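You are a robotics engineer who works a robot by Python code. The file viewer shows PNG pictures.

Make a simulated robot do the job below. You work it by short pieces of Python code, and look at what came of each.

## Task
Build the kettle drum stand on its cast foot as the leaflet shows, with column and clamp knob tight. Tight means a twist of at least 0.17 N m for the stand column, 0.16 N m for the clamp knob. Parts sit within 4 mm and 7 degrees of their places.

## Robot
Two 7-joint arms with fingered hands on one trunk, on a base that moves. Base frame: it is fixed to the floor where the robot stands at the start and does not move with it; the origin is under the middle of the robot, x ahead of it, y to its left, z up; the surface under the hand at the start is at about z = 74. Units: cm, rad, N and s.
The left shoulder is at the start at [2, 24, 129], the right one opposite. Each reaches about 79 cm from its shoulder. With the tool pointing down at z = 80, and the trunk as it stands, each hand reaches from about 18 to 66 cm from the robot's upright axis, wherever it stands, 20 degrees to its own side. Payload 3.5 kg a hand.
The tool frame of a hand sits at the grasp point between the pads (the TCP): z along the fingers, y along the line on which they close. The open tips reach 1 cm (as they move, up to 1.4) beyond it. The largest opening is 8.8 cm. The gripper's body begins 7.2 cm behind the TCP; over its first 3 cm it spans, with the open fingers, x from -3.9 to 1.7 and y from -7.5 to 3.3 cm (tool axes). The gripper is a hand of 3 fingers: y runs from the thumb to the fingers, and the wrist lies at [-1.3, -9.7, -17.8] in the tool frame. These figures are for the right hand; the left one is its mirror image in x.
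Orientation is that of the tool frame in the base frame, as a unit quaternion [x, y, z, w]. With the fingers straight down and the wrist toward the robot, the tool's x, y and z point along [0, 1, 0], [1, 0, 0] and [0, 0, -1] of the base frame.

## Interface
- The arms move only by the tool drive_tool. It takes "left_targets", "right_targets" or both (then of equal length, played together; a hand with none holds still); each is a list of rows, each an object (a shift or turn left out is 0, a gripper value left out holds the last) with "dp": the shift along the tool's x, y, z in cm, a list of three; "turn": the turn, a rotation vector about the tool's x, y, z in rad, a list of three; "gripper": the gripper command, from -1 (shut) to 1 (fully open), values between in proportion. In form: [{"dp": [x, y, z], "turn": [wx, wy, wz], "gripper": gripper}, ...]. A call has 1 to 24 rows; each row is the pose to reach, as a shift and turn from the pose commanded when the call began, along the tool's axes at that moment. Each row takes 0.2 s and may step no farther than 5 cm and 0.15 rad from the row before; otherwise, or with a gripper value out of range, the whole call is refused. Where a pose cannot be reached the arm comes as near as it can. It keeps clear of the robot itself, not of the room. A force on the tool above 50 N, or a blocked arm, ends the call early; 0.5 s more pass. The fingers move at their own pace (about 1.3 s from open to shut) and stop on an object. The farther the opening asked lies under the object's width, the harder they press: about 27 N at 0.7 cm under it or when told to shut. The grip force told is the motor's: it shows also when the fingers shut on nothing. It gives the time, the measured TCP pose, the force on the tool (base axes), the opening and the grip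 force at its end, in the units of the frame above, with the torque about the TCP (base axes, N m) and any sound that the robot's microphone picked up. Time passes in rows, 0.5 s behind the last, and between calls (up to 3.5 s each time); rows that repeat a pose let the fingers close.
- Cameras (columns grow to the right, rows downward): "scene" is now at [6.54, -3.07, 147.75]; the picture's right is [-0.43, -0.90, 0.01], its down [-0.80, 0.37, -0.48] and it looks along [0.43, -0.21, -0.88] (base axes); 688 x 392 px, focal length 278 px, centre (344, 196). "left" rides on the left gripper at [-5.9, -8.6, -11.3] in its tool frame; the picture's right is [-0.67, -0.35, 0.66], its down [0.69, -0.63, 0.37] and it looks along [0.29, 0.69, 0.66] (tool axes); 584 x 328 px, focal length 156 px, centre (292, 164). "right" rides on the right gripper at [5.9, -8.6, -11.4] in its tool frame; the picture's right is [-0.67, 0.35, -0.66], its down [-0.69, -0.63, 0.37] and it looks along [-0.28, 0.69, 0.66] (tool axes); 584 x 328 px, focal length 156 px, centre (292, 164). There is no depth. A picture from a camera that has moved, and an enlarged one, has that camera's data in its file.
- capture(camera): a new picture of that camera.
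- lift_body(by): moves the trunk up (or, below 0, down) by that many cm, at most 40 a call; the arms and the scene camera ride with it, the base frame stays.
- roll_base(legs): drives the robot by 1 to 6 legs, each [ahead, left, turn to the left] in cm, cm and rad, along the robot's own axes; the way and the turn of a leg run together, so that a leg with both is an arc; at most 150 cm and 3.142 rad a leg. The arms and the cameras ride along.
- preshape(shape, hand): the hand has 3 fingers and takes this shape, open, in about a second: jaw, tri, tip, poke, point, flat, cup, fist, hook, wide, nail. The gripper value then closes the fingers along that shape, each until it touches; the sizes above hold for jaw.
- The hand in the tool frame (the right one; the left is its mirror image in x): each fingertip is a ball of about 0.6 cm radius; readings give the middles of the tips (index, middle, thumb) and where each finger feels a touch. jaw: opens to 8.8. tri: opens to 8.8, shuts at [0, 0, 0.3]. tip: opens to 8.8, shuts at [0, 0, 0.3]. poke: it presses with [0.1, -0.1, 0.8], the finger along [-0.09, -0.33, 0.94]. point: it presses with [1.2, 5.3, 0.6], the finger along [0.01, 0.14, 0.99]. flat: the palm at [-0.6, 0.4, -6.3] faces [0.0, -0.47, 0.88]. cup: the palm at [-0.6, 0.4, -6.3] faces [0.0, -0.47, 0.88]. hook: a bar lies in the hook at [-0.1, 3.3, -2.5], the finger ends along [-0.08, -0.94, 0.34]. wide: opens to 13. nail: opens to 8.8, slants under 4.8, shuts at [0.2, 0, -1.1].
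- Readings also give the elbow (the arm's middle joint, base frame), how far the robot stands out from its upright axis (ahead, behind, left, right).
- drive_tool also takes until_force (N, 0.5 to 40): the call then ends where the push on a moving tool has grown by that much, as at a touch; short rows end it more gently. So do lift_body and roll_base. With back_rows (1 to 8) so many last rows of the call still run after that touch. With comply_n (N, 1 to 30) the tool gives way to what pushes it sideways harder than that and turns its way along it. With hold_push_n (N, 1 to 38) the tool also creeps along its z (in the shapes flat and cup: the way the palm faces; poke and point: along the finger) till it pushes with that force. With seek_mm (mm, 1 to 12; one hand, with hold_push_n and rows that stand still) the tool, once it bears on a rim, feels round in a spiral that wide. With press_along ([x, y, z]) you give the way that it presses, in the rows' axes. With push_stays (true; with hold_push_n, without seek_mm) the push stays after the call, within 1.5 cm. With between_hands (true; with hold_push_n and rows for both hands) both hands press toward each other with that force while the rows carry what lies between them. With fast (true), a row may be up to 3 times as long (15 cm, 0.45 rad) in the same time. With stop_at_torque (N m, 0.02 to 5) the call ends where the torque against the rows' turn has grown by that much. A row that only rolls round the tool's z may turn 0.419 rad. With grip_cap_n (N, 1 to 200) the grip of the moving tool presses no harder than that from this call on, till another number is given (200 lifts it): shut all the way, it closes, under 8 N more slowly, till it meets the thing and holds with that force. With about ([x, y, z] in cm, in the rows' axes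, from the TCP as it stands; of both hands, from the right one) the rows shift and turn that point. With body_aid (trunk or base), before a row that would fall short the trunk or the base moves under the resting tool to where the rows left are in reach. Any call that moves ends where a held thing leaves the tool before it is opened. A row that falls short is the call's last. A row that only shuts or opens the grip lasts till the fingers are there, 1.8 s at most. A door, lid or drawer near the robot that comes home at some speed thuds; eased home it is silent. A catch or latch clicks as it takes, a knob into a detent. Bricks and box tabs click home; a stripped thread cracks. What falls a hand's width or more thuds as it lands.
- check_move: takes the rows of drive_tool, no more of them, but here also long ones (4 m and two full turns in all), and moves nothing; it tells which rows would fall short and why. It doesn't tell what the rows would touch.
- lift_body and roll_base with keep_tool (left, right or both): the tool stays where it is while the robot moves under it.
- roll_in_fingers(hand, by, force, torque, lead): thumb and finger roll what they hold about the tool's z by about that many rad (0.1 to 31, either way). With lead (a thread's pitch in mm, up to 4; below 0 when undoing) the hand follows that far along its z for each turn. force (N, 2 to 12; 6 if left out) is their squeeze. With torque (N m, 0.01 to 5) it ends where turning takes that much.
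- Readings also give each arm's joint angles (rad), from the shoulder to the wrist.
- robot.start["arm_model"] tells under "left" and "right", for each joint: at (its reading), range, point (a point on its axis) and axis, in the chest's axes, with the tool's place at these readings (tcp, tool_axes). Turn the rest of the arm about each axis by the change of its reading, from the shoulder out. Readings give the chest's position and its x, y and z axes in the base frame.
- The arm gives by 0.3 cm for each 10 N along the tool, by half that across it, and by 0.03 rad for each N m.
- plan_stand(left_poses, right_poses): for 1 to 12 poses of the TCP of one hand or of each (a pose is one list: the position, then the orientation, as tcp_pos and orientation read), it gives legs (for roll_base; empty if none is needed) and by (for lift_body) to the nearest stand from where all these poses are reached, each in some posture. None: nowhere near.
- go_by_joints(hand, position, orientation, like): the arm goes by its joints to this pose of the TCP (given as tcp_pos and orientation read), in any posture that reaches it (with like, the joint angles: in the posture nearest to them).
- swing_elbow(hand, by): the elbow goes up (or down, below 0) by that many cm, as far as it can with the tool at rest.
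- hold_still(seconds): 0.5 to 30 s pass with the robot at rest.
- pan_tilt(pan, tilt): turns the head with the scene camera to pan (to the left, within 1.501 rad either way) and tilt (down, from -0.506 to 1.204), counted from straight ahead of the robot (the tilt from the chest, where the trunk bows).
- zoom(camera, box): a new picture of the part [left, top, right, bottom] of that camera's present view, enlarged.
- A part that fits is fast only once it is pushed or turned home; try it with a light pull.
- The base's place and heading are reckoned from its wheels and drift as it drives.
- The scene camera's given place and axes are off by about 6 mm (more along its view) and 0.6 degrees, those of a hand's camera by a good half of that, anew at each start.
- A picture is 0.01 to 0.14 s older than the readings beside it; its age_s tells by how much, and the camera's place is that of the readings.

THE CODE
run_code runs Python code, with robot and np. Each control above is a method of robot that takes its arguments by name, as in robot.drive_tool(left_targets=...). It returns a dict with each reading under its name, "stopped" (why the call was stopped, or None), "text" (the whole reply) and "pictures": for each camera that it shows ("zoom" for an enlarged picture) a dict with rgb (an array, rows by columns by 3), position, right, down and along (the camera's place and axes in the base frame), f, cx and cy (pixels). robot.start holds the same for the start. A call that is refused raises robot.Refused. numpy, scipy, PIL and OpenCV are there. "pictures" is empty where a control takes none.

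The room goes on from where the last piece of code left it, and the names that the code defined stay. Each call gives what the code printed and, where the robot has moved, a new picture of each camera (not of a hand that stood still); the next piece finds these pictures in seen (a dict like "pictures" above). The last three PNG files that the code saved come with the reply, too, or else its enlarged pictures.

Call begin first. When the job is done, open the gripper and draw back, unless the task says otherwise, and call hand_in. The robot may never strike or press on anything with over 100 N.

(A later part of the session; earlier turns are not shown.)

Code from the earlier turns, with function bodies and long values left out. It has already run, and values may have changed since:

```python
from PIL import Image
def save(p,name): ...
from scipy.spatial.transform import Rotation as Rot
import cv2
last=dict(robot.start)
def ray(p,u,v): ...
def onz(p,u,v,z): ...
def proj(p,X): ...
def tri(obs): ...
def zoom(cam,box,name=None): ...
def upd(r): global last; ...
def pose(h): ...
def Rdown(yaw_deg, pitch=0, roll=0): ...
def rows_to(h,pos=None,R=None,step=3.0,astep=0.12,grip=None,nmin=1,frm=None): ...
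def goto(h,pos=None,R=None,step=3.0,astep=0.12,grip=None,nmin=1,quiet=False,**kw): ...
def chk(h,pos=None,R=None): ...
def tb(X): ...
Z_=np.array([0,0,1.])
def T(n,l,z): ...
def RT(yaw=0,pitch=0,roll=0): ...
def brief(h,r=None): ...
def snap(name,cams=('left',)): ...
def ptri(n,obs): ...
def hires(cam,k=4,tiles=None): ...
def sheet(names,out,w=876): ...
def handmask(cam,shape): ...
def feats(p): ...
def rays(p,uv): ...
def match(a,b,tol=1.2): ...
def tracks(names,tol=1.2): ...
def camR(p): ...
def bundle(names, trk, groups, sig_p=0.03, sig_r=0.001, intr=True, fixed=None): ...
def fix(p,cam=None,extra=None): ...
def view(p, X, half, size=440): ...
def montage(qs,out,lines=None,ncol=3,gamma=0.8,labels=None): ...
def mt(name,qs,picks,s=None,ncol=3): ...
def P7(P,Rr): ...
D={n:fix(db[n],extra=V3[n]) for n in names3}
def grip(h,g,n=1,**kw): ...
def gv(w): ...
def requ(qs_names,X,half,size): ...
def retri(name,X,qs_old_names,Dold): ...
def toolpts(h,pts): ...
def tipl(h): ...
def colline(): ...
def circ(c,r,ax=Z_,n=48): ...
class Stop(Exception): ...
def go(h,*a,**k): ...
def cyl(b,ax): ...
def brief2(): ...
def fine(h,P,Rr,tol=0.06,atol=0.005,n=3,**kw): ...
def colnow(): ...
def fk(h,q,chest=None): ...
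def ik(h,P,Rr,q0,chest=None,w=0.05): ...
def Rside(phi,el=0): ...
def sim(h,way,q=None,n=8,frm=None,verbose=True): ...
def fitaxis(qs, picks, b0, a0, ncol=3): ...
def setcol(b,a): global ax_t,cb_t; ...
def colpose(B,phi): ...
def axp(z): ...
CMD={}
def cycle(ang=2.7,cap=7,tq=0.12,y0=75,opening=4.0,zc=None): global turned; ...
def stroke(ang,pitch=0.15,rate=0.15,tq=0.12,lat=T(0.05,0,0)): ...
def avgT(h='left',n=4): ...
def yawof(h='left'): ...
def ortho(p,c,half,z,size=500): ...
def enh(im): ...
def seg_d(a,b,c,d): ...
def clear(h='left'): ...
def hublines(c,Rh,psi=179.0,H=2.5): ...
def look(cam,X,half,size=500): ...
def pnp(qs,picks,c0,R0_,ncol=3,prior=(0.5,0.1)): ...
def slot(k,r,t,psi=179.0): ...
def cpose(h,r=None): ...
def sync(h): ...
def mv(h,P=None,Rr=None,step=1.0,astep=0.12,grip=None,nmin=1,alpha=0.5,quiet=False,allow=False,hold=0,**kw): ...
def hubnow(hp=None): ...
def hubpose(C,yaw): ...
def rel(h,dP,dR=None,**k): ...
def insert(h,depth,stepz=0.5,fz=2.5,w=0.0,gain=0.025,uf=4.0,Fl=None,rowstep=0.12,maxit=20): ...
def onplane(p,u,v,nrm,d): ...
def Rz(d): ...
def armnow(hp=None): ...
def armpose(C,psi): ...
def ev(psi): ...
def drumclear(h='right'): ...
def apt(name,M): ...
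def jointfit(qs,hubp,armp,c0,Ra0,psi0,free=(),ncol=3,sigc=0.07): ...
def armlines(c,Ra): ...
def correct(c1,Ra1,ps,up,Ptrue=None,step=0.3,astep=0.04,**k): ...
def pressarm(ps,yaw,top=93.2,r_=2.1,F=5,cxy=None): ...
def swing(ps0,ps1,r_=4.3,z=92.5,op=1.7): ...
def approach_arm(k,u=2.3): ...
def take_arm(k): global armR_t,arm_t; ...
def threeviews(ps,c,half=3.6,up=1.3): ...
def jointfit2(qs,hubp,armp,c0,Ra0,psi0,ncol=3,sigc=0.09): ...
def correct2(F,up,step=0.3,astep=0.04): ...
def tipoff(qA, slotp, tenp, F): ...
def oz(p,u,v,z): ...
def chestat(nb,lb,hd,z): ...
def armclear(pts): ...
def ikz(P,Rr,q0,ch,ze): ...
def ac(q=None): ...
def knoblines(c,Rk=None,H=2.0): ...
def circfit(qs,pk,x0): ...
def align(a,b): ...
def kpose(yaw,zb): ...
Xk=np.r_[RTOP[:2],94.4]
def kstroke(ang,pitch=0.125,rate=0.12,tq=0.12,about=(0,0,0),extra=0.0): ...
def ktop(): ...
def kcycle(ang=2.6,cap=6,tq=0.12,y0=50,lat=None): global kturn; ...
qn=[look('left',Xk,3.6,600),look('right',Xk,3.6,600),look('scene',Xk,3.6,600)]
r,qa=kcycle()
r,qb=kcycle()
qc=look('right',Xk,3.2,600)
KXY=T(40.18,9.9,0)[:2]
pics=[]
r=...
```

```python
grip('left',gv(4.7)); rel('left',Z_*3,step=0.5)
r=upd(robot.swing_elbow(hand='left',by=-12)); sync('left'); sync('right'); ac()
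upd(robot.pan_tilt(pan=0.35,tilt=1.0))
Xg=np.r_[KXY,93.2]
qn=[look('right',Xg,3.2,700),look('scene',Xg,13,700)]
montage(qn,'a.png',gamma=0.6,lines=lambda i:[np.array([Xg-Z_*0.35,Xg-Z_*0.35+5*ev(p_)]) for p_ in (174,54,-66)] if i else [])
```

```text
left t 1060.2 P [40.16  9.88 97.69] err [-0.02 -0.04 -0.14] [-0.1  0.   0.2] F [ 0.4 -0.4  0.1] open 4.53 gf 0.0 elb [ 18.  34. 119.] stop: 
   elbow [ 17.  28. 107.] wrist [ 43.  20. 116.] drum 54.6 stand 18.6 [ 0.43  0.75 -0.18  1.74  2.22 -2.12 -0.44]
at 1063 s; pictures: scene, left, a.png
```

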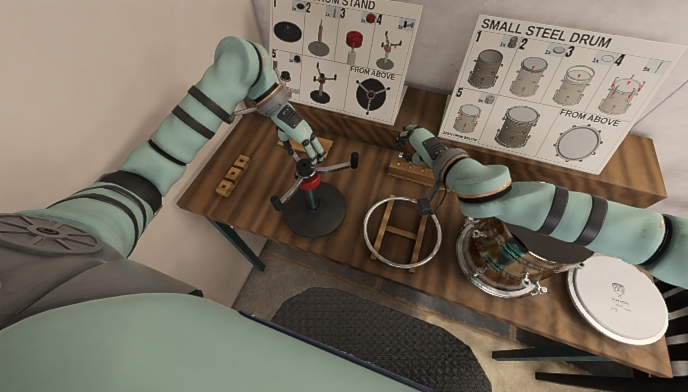

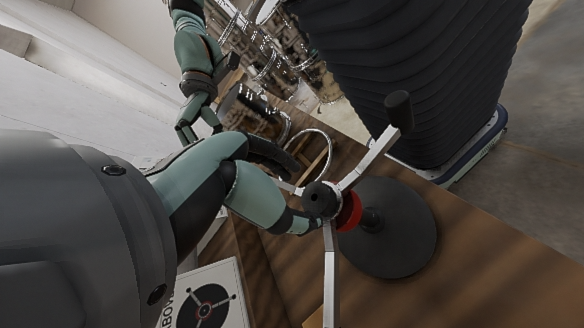

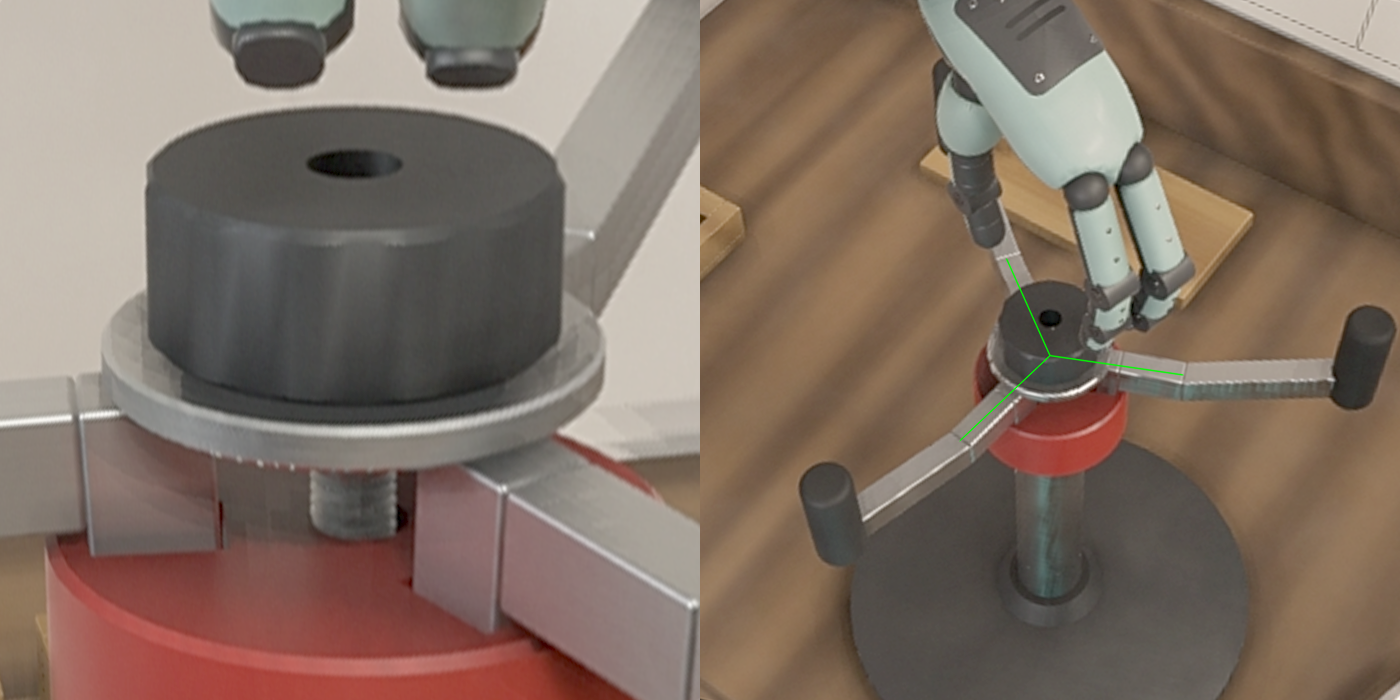

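```python
HC=T(40.22,9.9,91.4)
rel('left',Z_*2,step=0.7)
mv('left',HC+4.6*ev(174)+Z_*7.5,RT(-96),step=0.8)
swing(174,183,r_=4.6,z=92.7,op=1.2)
qn=[look('right',Xg,3.2,700),look('scene',Xg,13,700)]
montage(qn,'a.png',gamma=0.6,lines=lambda i:[np.array([Xg-Z_*0.35,Xg-Z_*0.35+5*ev(p_)]) for p_ in (180,60,-60)] if i else [])
```

```text
left t 1063.5 P [40.17  9.93 99.89] err [0.   0.06 0.19] [ 0.2 -0.1 -0.1] F [ 0.4 -0.4  0.2] open 4.54 gf 0.0 elb [ 17.  29. 109.] stop: 
left t 1065.0 P [35.61 10.51 99.16] err [-0.04  0.13  0.26] [ 0.3 -0.2 -0.3] F [0.1 1.3 0.3] open 4.54 gf 0.1 elb [ 12.  30. 108.] stop: 
left t 1066.3 P [35.55 10.41 95.69] err [-0.09  0.03 -0.01] [ 0.2 -0.1 -0.3] F [-0.7  0.6 -0.1] open 2.64 gf 0.0 elb [ 12.  29. 106.] stop: 
left t 1068.6 P [35.7  10.36 92.65] err [ 0.05 -0.02 -0.05] [ 0.2 -0.1  0.1] F [ 0.1 -0.2  1.2] open 2.66 gf 0.0 elb [ 11.  28. 104.] stop: 
left t 1071.8 T-pos [35.682  9.467 92.74 ] yaw -86.7 z [-0.004  0.001 -1.   ] F [ 0.5  1.1 -0.3] T [0.02 0.02 0.03] open 1.05 gf 0.0 elb [ 10.  26. 103.] stop: None
left t 1075.8 P [35.69  9.52 99.61] err [ 0.06 -0.14 -0.09] [-0.1  0.3  0.2] F [ 0.2  0.7 -0.9] open 2.41 gf 0.0 elb [ 12.  30. 107.] stop:
at 1076 s; pictures: scene, left, a.png
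```

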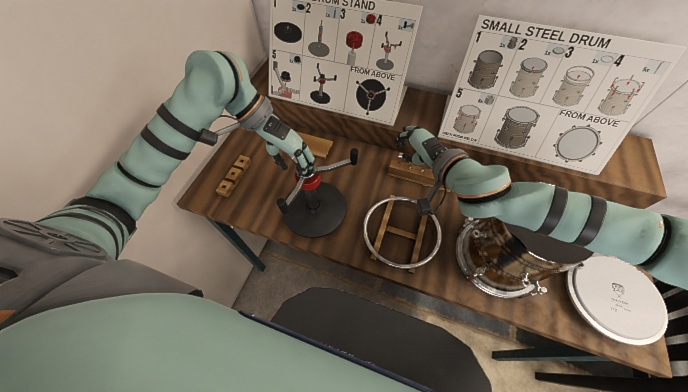

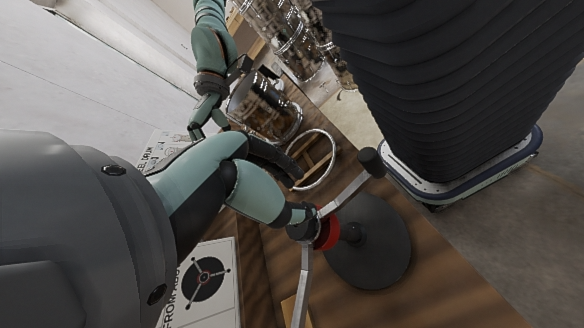

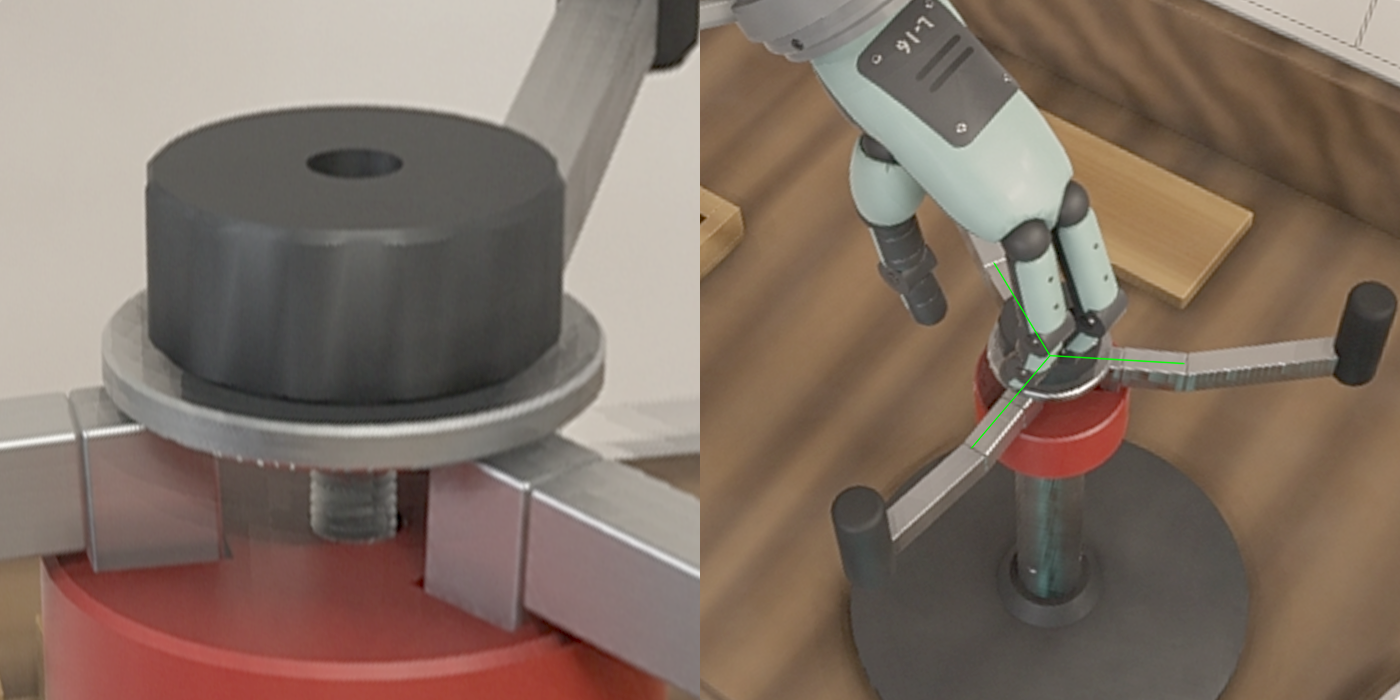

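```python
grip('left',gv(4.7))
mv('left',np.r_[KXY,98.5],RT(-30),step=0.8)
mv('left',np.r_[KXY,95.6],RT(-30),step=0.4,until_force=3)
Xp=HC+10.8*ev(-60)+Z_*4.5
pics=[]
for i in range(4):
    r,q=kcycle(ang=1.6,y0=20,tq=0.11); pics.append(look('right',Xg,3.6,600))
    if r['stopped']: break
ac()
montage(pics,'a.png',gamma=0.6,ncol=2)
```

```text
left t 1079.0 P [40.36  9.84 98.43] err [ 0.18 -0.06 -0.07] [-0.2 -0.2  0.1] F [ 0.2 -0.5 -0.4] open 4.48 gf 0.1 elb [  9.  26. 102.] stop: 
left t 1080.9 P [40.16  9.91 95.65] err [-0.02  0.01  0.05] [0.1 0.2 0.1] F [ 0.5  0.1 -0.8] open 4.48 gf 0.1 elb [  8.  25. 101.] stop: 
  grip 3.26 F [-0.2 -0.7  0.2] [[-0.66, 1.8, 0.23], [0.56, 1.82, 0.32], [0.1, -1.74, 0.19]]
left t 1088.9 T-pos [40.206  9.851 94.87 ] yaw -72.0 z [ 0.004  0.001 -1.   ] F [ 0.5 -1.1  1. ] T [ 0.02 -0.    0.04] open 3.15 gf 5.8 elb [ 12.  28. 105.] stop: None
   >> left_touch: [[-0.71, 1.76, 0.23], [0.63, 1.86, 0.27], [0.04, -1.94, 0.34]]
  turned 24.7 (array([-0.024, -0.02 ,  0.03 ]), array([ 0.463, -1.559, -0.04 ]))
  grip 3.18 F [-0.   0.6 -0.5] [[-0.61, 1.59, 0.22], [0.55, 1.7, 0.28], [0.06, -1.91, 0.22]]
left t 1098.2 T-pos [40.317  9.733 94.71 ] yaw -19.7 z [ 0.001  0.007 -1.   ] F [-1.6  0.7  0.3] T [ 0.   -0.03  0.11] open 3.24 gf 5.6 elb [  7.  25. 101.] stop: stopped in row 7 (left hand): the torque grew by the amount asked; the commanded pose is now the measured one
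   >> left_touch: [[-0.54, 1.68, 0.36], [0.6, 1.72, 0.3], [-0.05, -2.0, 0.26]]
  turned 25.4 (array([0.037, 0.015, 0.1  ]), array([-1.547, -0.437,  0.13 ]))
   elbow [  7.  25. 101.] wrist [ 31.  14. 113.] drum 49.8 stand 14.6 [ 0.1   0.58 -0.12  2.17  1.09 -1.69  0.65]
at 1099 s; pictures: scene, left, a.png
```

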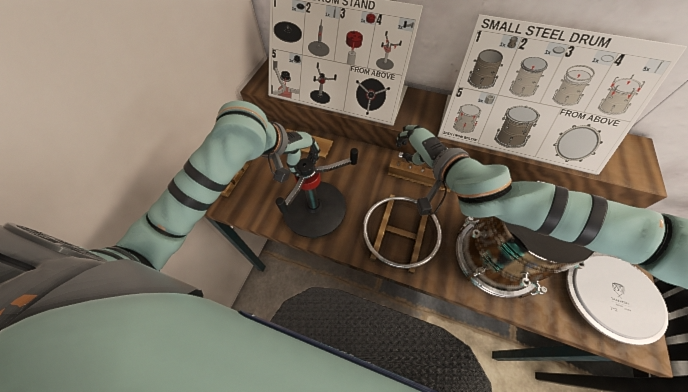

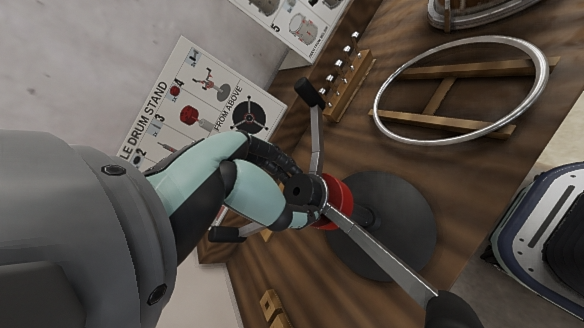

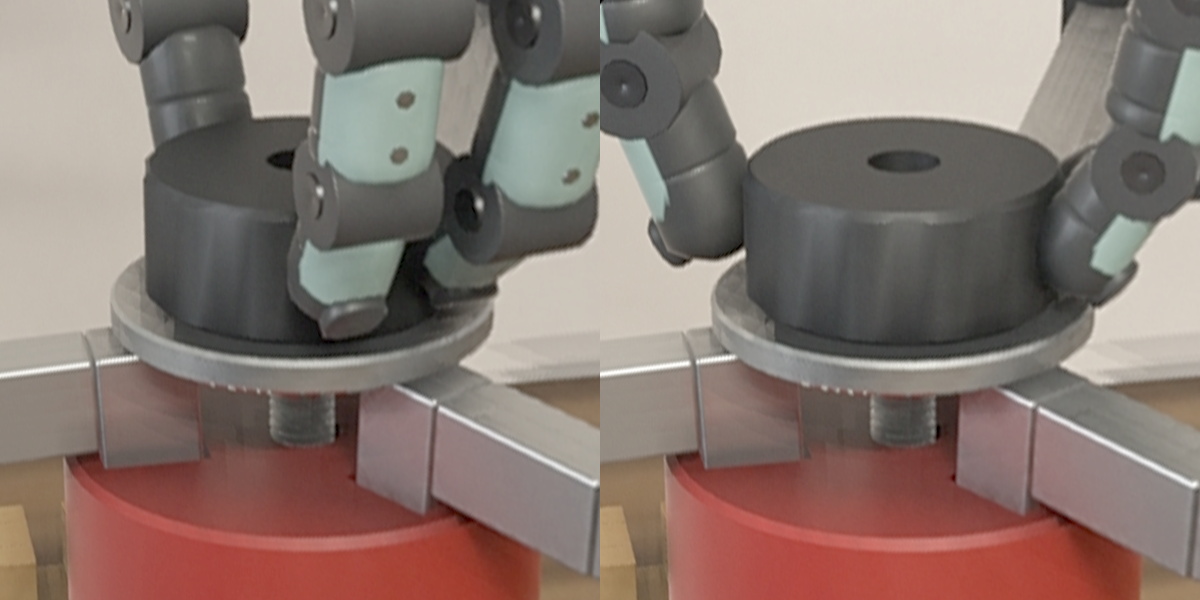

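```python
grip('left',gv(4.7))
mv('left',np.r_[KXY,94.72],RT(10),astep=0.12)
T0,F0=avgT(n=6); print('baseline',T0,F0)
ref=[look('scene',Xg-Z_*6,15,600),look('right',Xg,3.6,600)]
grip('left',gv(4.1)); r=grip('left',-1,grip_cap_n=7); r=grip('left',-1,grip_cap_n=14); brief('left',r)
print(avgT(n=2))
log=[]
for i in range(12):
    p0,r0=CMD['left']
    r=upd(robot.drive_tool(left_targets=[dict(turn=[0,0,0.025]),dict(turn=[0,0,0.05])])); CMD['left']=(p0,r0*Rot.from_rotvec([0,0,0.05]))
    Tq,Fq=avgT(n=3); log.append(Tq[2]-T0[2]); print(i,'Tz %.3f'%log[-1],'F',Fq.round(1),'open',last['left_opening'],'gf',last['left_gripper_force'],[l_ for l_ in r['text'].split('\n') if 'sound' in l_ or 'crack' in l_])
    if log[-1]>0.215 or np.linalg.norm(Fq[:2])>6: break
montage(ref+[look('scene',Xg-Z_*6,15,600),look('right',Xg,3.6,600)],'a.png',gamma=0.6,ncol=2)
```

```text
left t 1101.2 P [40.02  9.71 94.58] err [-0.16 -0.19 -0.14] [-0.3 -0.1  0.2] F [-0.7 -0.1  0.3] open 4.56 gf 0.2 elb [ 7. 19. 98.] stop: 
baseline [-0.008 -0.016 -0.002] [ 0.109  0.009 -0.037]
left t 1106.7 T-pos [40.144  9.762 94.61 ] yaw 10.1 z [ 0.001 -0.003 -1.   ] F [-0.4 -0.3  0.4] T [-0.01 -0.    0.  ] open 3.03 gf 9.9 elb [ 7. 19. 98.] stop: None
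   >> left_touch: [[-0.72, 1.71, 0.32], [0.62, 1.74, 0.29], [-0.11, -1.84, 0.33]]
(array([-0.023,  0.018, -0.04 ]), array([0.043, 0.436, 0.045]))
0 Tz 0.072 F [0.6 1.8 0.3] open 2.92 gf 14.0 []
1 Tz 0.145 F [ 1.7  2.  -0. ] open 2.92 gf 13.4 []
2 Tz 0.202 F [-1.   1.9  0.1] open 2.97 gf 14.2 []
3 Tz 0.225 F [1.9 0.2 0.1] open 2.84 gf 14.3 []
at 1117 s; pictures: scene, left, a.png
```

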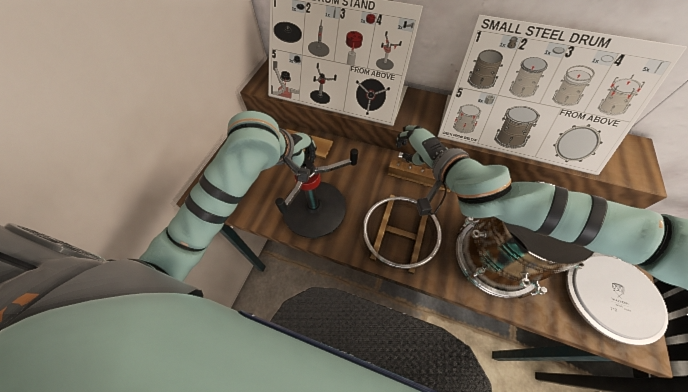

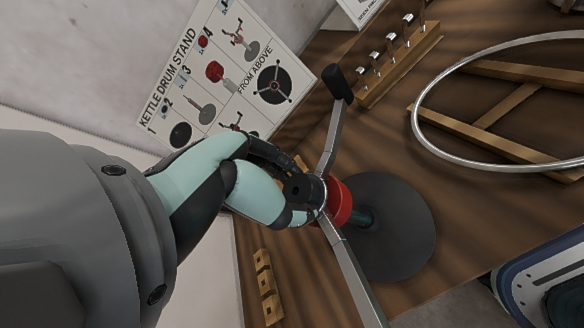

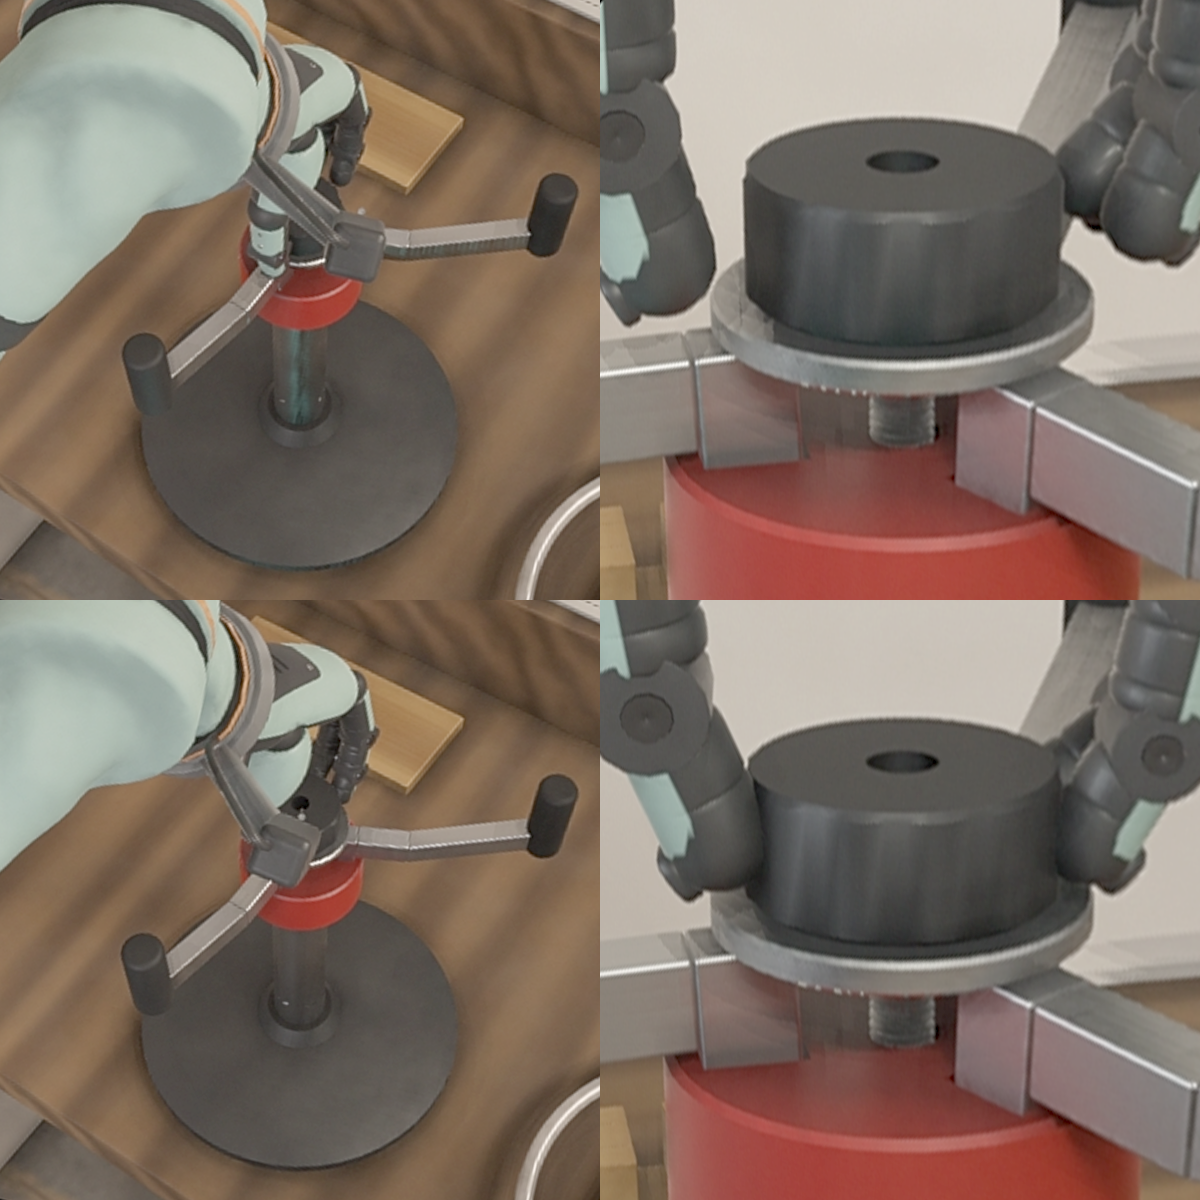

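```python
print(avgT(n=6))
p0,r0=CMD['left']
r=upd(robot.drive_tool(left_targets=[dict(turn=[0,0,0.02]),dict(turn=[0,0,0.04])])); CMD['left']=(p0,r0*Rot.from_rotvec([0,0,0.04]))
Tq,Fq=avgT(n=8); print('Tz %.3f'%(Tq[2]-T0[2]),Fq.round(1),[l_ for l_ in r['text'].split('\n') if 'sound' in l_ or 'crack' in l_])
qa=look('right',Xg,3.6,600)
grip('left',gv(4.9)); print(avgT(n=4))
rel('left',Z_*8,step=0.7,until_force=3)
qb=look('right',Xg,3.6,600)
montage([ref[1],qa,qb],'a.png',gamma=0.6)
```

```text
(array([-0.004, -0.054,  0.238]), array([ 1.733, -0.066, -0.077]))
Tz 0.263 [ 0.4 -0.7  0.1] []
(array([-0.01 ,  0.012,  0.003]), array([ 0.042, -0.04 , -0.015]))
left t 1131.2 P [ 40.26   9.86 102.58] err [ 0.16  0.05 -0.07] [ 0.4 -0.   0.2] F [0.1 0.4 0.6] open 4.9 gf 0.1 elb [ 12.  23. 102.] stop:
at 1131 s; pictures: scene, left, a.png
```

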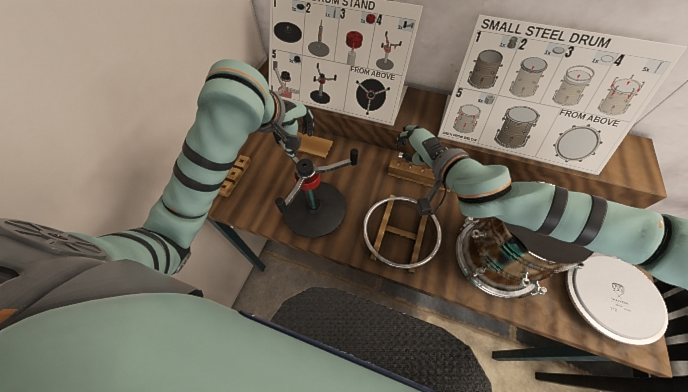

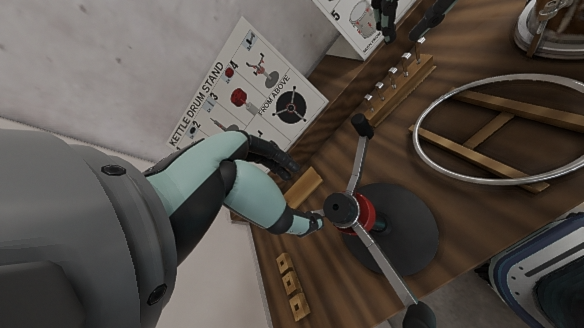

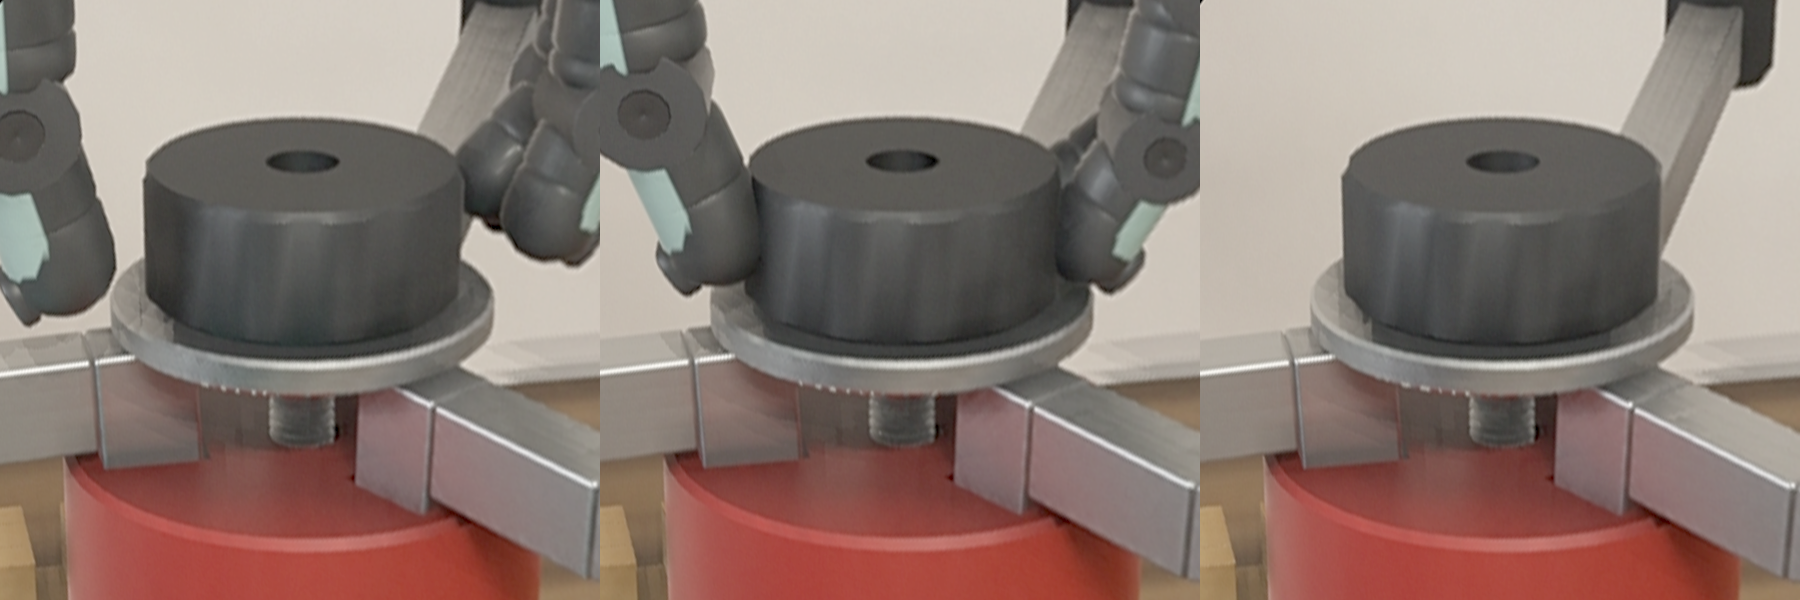

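```python
mv('left',T(40,14,112),RT(-20),step=1.2); grip('left',1.0)
mv('left',T(36,20,118),RT(-20,-10),step=1.2); ac()
sync('right')
Pv,Rv=T(41,-9,98),RT(55,-65)
q=sim('right',[(T(42,-9,101),RT(50,-50)),(Pv,Rv)],n=2)
pts=fk('right',q)[2]; print('drum',armclear(pts))
print(robot.check_move(right_targets=rows_to('right',Pv,Rv,step=20,astep=0.5))['text'][:200])
```

```text
left t 1133.5 P [ 40.2   14.01 111.98] err [ 0.2   0.01 -0.02] [ 0.1  0.  -0. ] F [-0.6  0.4 -0.2] open 4.9 gf 0.1 elb [ 16.  29. 108.] stop: 
left t 1141.0 P [ 35.86  19.97 117.94] err [-0.14 -0.03 -0.06] [ 0.1 -0.2 -0.1] F [-0.7 -0.2 -0.7] open 8.06 gf 0.1 elb [ 11.  32. 109.] stop: 
   elbow [ 11.  32. 109.] wrist [ 24.  26. 134.] drum 62.5 stand 30.4 [ 0.26  0.86  0.58  2.35  2.08 -2.27  0.99]
0.00 [ 0.86  0.66 -1.29  1.91 -0.27 -0.65  1.65] elb [ 26. -52. 111.] wr [ 33. -25. 107.] cam [ 31. -16. 103.]
0.00 [ 0.71  0.64 -1.22  1.97 -0.55 -0.58  1.7 ] elb [ 23. -53. 108.] wr [ 30. -25. 105.] cam [ 28. -16. 102.]
-- 15.70430100886405
0.00 [ 0.59  0.6  -1.18  1.86 -1.16 -0.44  2.12] elb [ 20. -52. 105.] wr [ 30. -26. 101.] cam [ 28. -17.  98.]
0.00 [ 0.67  0.61 -1.35  1.73 -1.57 -0.69  2.7 ] elb [ 21. -52. 106.] wr [ 30. -26.  97.] cam [ 28. -17.  95.]
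-- 15.806866518702426
drum 7.916806741601433
every row is in reach
right fingertips at the last pose, as now bent (base frame): [[35.3, -22.5, 99.1], [36.1, -23.6, 99.1], [34.6, -23.5, 96.8]]
at 1143 s; pictures: scene, left
```

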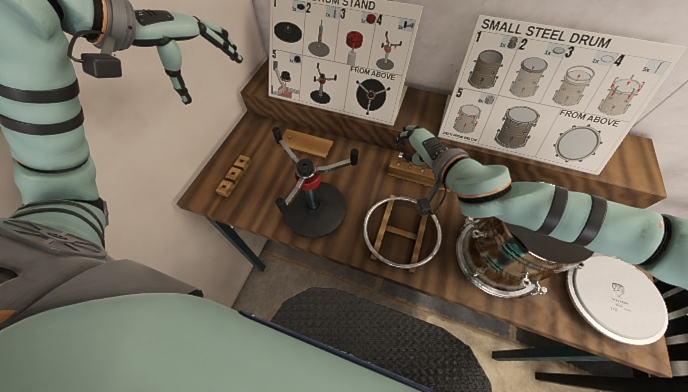

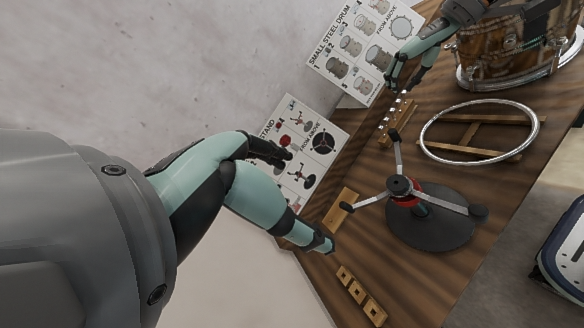

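```python
mv('right',T(42,-8,101),RT(52,-50),step=1.0,until_force=5); print(drumclear(),tb(last['right_elbow']).round(0))
mv('right',T(41,-7,100),RT(57,-62),step=0.7,until_force=5); print(drumclear(),tb(last['right_elbow']).round(0))
qv=[look('right',np.r_[KXY,93.0],3.6,900),look('right',np.r_[KXY,86.0],14,900)]
print(tb(qv[0]['position']))
montage(qv,'a.png',gamma=0.65)
```

```text
right t 1147.6 P [ 41.92  -8.06 101.12] err [-0.08 -0.06  0.12] [-0.1  0.1 -0.2] F [-0.6  0.1 -0.4] open 1.48 gf 0.0 elb [ 23. -52. 108.] stop: 
12.6 [ 23. -52. 108.]
right t 1149.4 P [41.13 -7.08 99.86] err [ 0.13 -0.08 -0.14] [-0.2  0.1 -0. ] F [-0.5  0.2 -0.1] open 1.48 gf 0.0 elb [ 10. -44.  98.] stop: 
11.5 [ 10. -44.  98.]
[ 28.688 -15.79   98.006]
at 1151 s; pictures: scene, right, a.png
```

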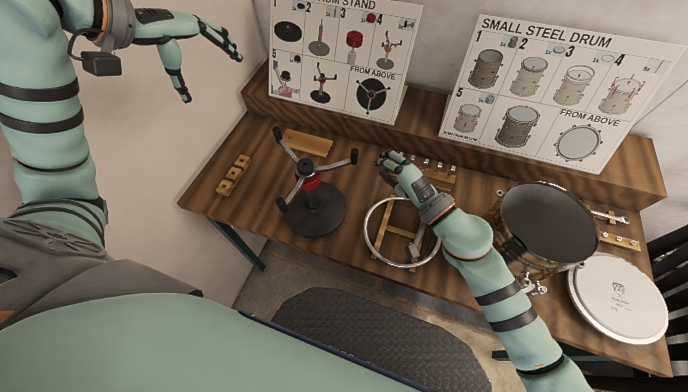

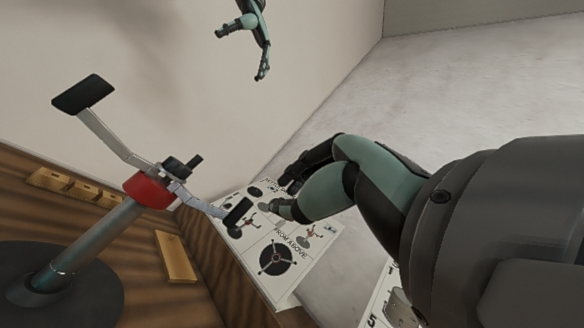

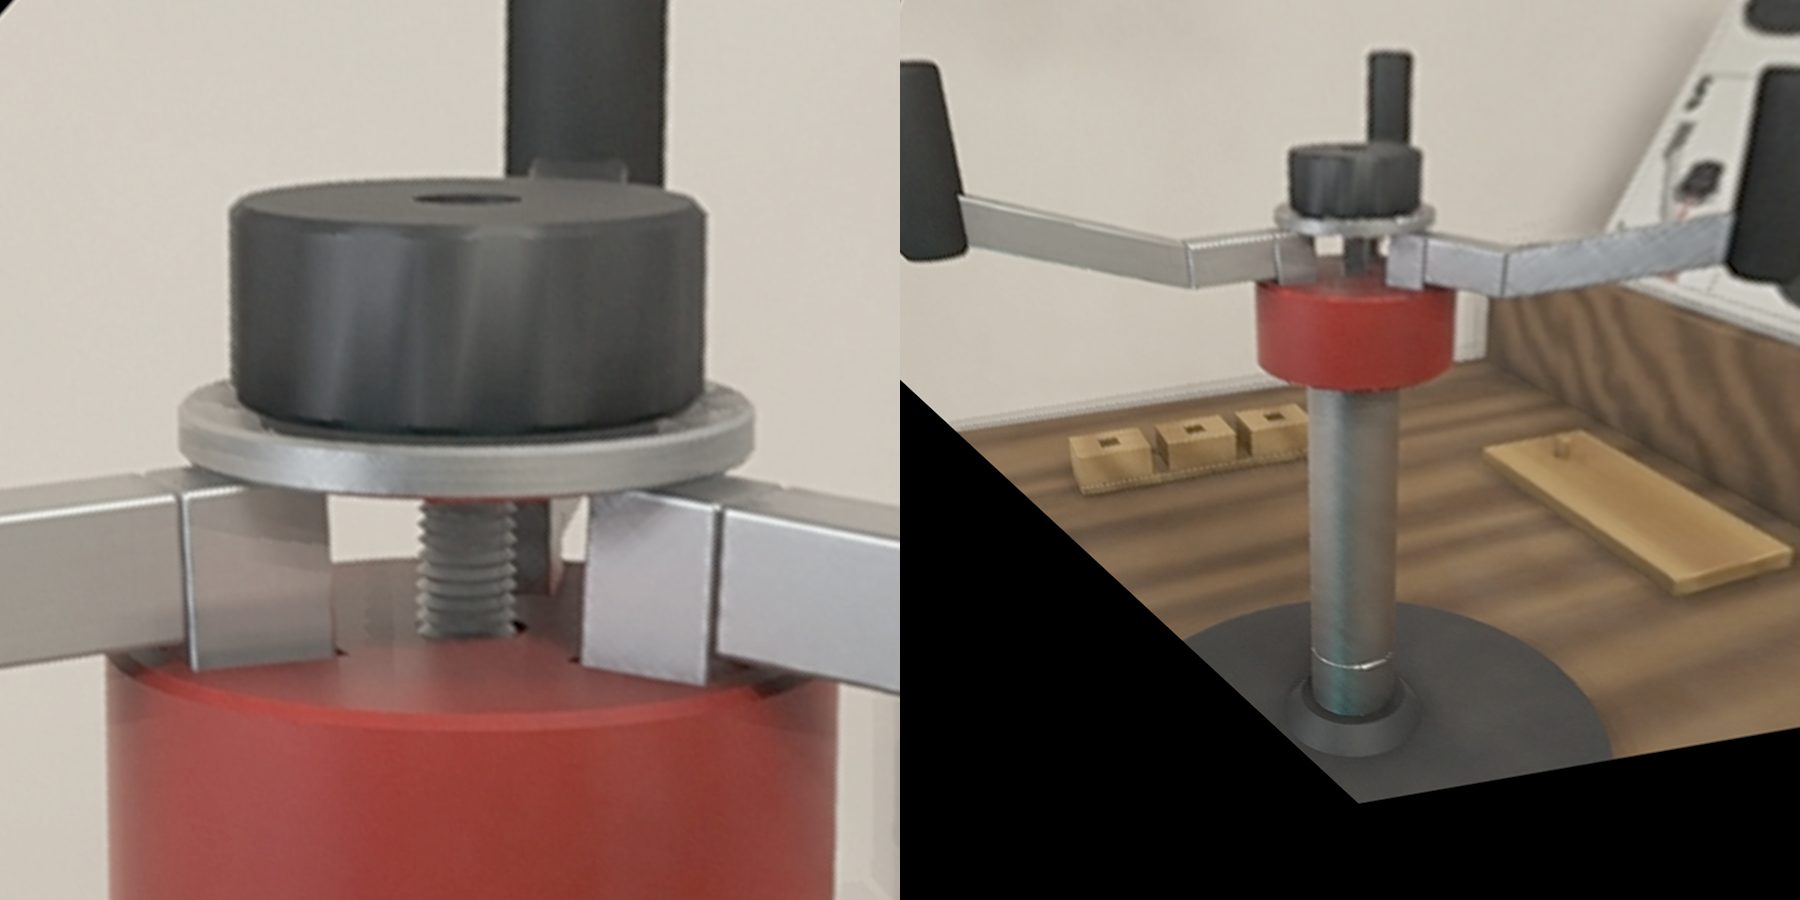

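```python
mv('right',T(41,-9,107),RT(57,-60),step=1.0,until_force=5); print(drumclear(),tb(last['right_elbow']).round(0))
mv('right',T(44,-18,118),RT(45,-55),step=1.5,until_force=6); print(drumclear(),tb(last['right_elbow']).round(0))
mv('right',T(50,-38,130),RT(15,-55),step=2.0,grip=1.0); print(drumclear(),tb(last['right_elbow']).round(0))
upd(robot.pan_tilt(pan=0.0,tilt=0.95))
SF=fix(hires('scene'))
print(list(D.keys()))
def orth(p,z=75.0,s=12):
    n0,n1,l0,l1=24,72,-80,42
    nn,ll=np.meshgrid(np.arange(n1,n0,-1/s),np.arange(l1,l0,-1/s),indexing='ij')
    X=nn[...,None]*T(1,0,0)+ll[...,None]*T(0,1,0)+np.array([0,0,z])
    uv=proj(p,X.reshape(-1,3)).reshape(*nn.shape,2).astype(np.float32)-0.5
    return cv2.remap(p['rgb'],uv[...,0],uv[...,1],cv2.INTER_LINEAR)
s0=dict(robot.start['pictures']['scene']); s0['cam']='scene'
Image.fromarray(np.vstack([orth(fix(s0)),orth(SF)])).save('a.png')
montage([view(SF,axp(88),15,800),view(SF,T(77,12,96),17,800)],'b.png')
```

```text
right t 1156.8 P [ 41.06  -8.96 107.07] err [0.06 0.04 0.07] [0.3 0.  0.1] F [-0.5  0.   0.4] open 1.48 gf 0.0 elb [ 21. -54. 108.] stop: 
13.4 [ 21. -54. 108.]
right t 1163.6 P [ 44.06 -17.97 117.97] err [ 0.06  0.03 -0.03] [-0.2 -0.3  0.1] F [-0.8  0.2  0.3] open 1.48 gf 0.0 elb [ 23. -61. 121.] stop: 
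24.9 [ 23. -61. 121.]
right t 1167.3 P [ 49.69 -38.19 130.09] err [-0.31 -0.19  0.09] [0.3 0.1 0.4] F [-0.4  0.5 -0.1] open 8.17 gf 0.0 elb [ 13. -67. 133.] stop: 
36.7 [ 13. -67. 133.]
['L0', 'L1', 'L2', 'L3', 'L4', 'L5', 'L6', 'L7', 'L8', 'S0', 'R0', 'R1', 'R2', 'R3', 'R4', 'C0', 'C1']
at 1175 s; pictures: scene, right, a.png, b.png
```

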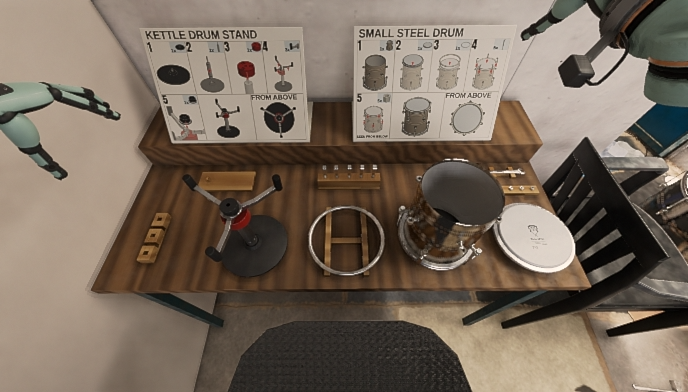

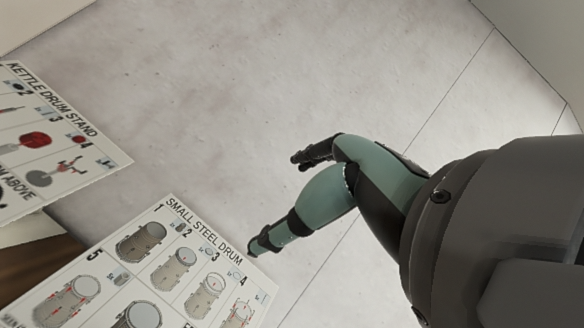

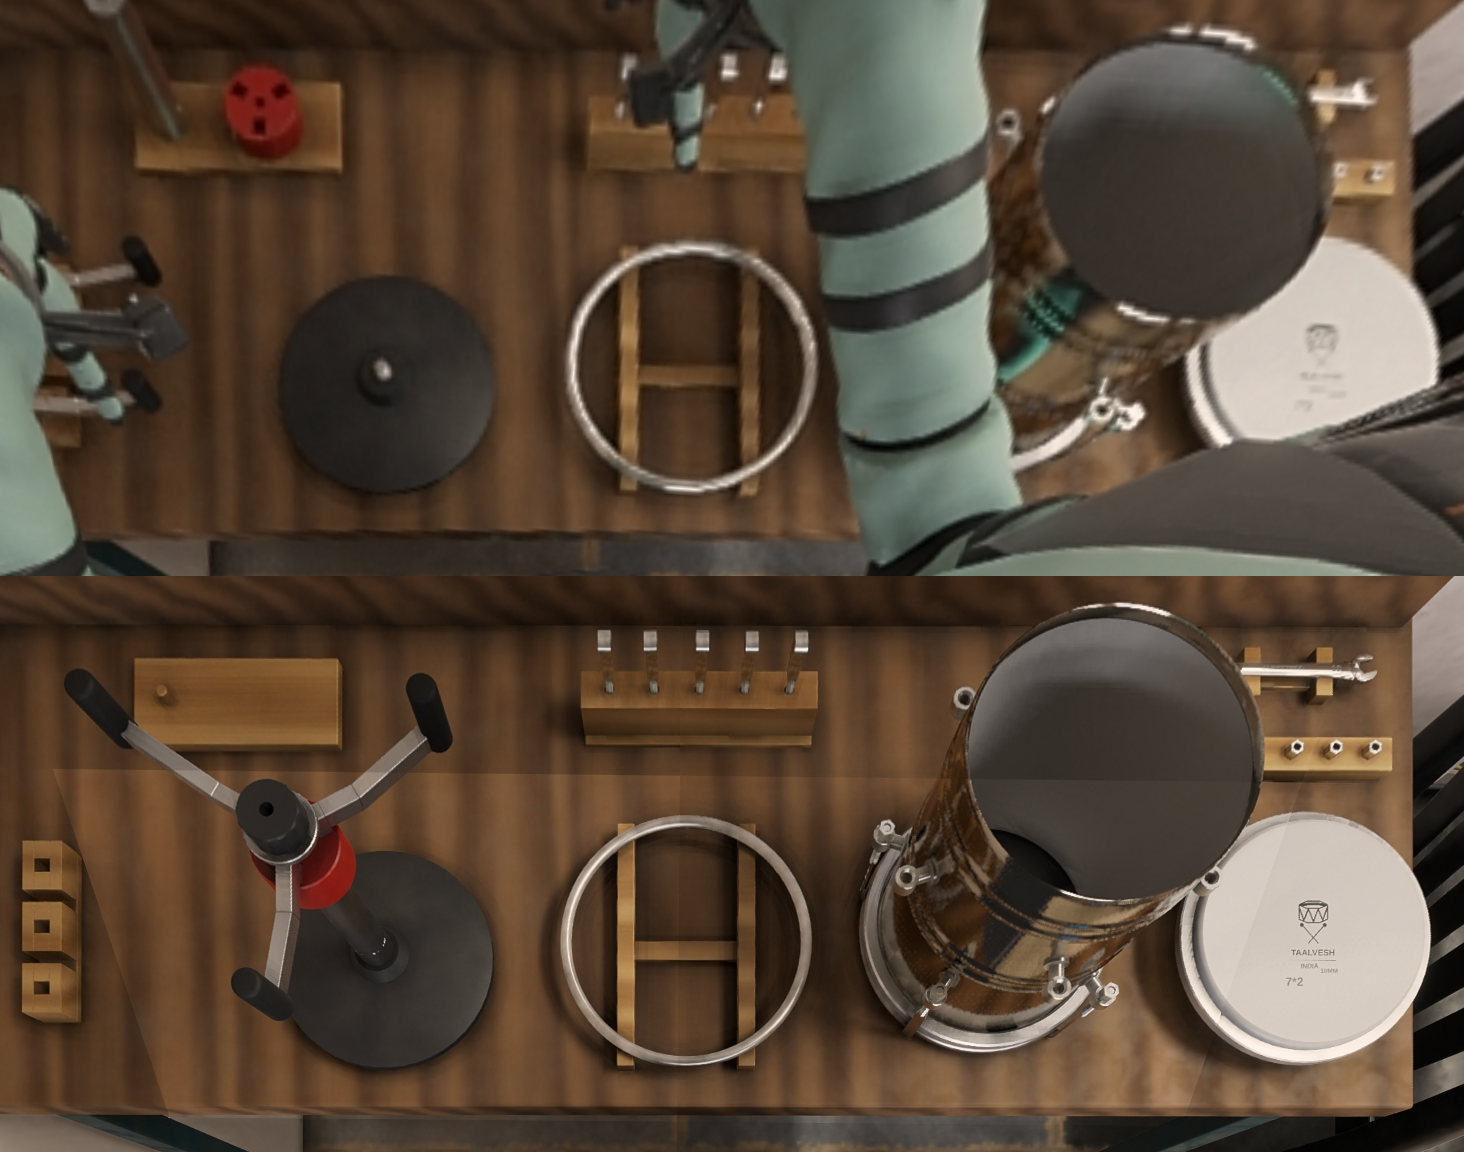

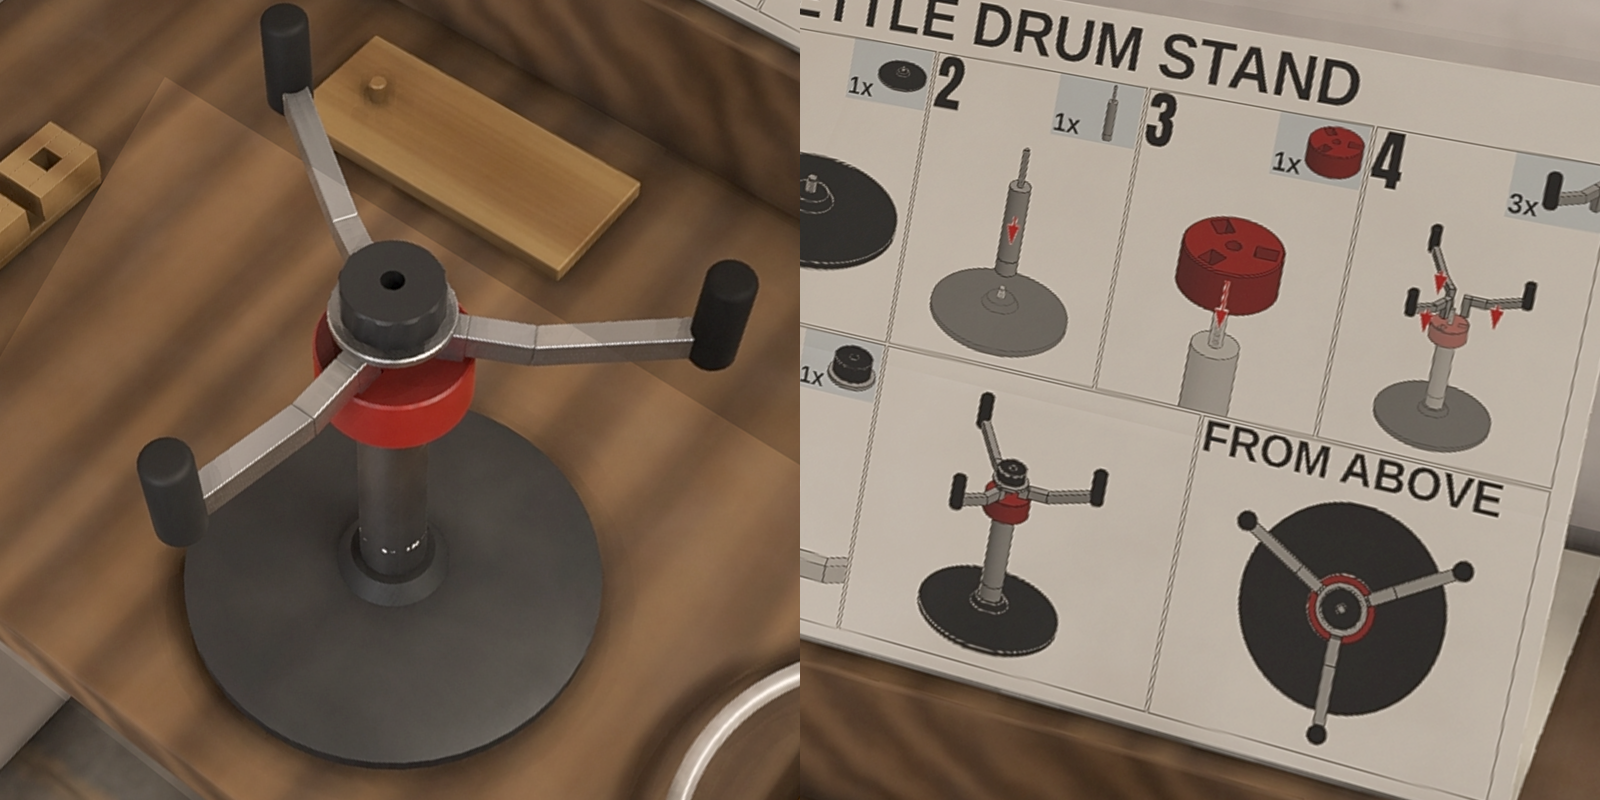

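Request:
hand_in()

```text
Handed in.
```

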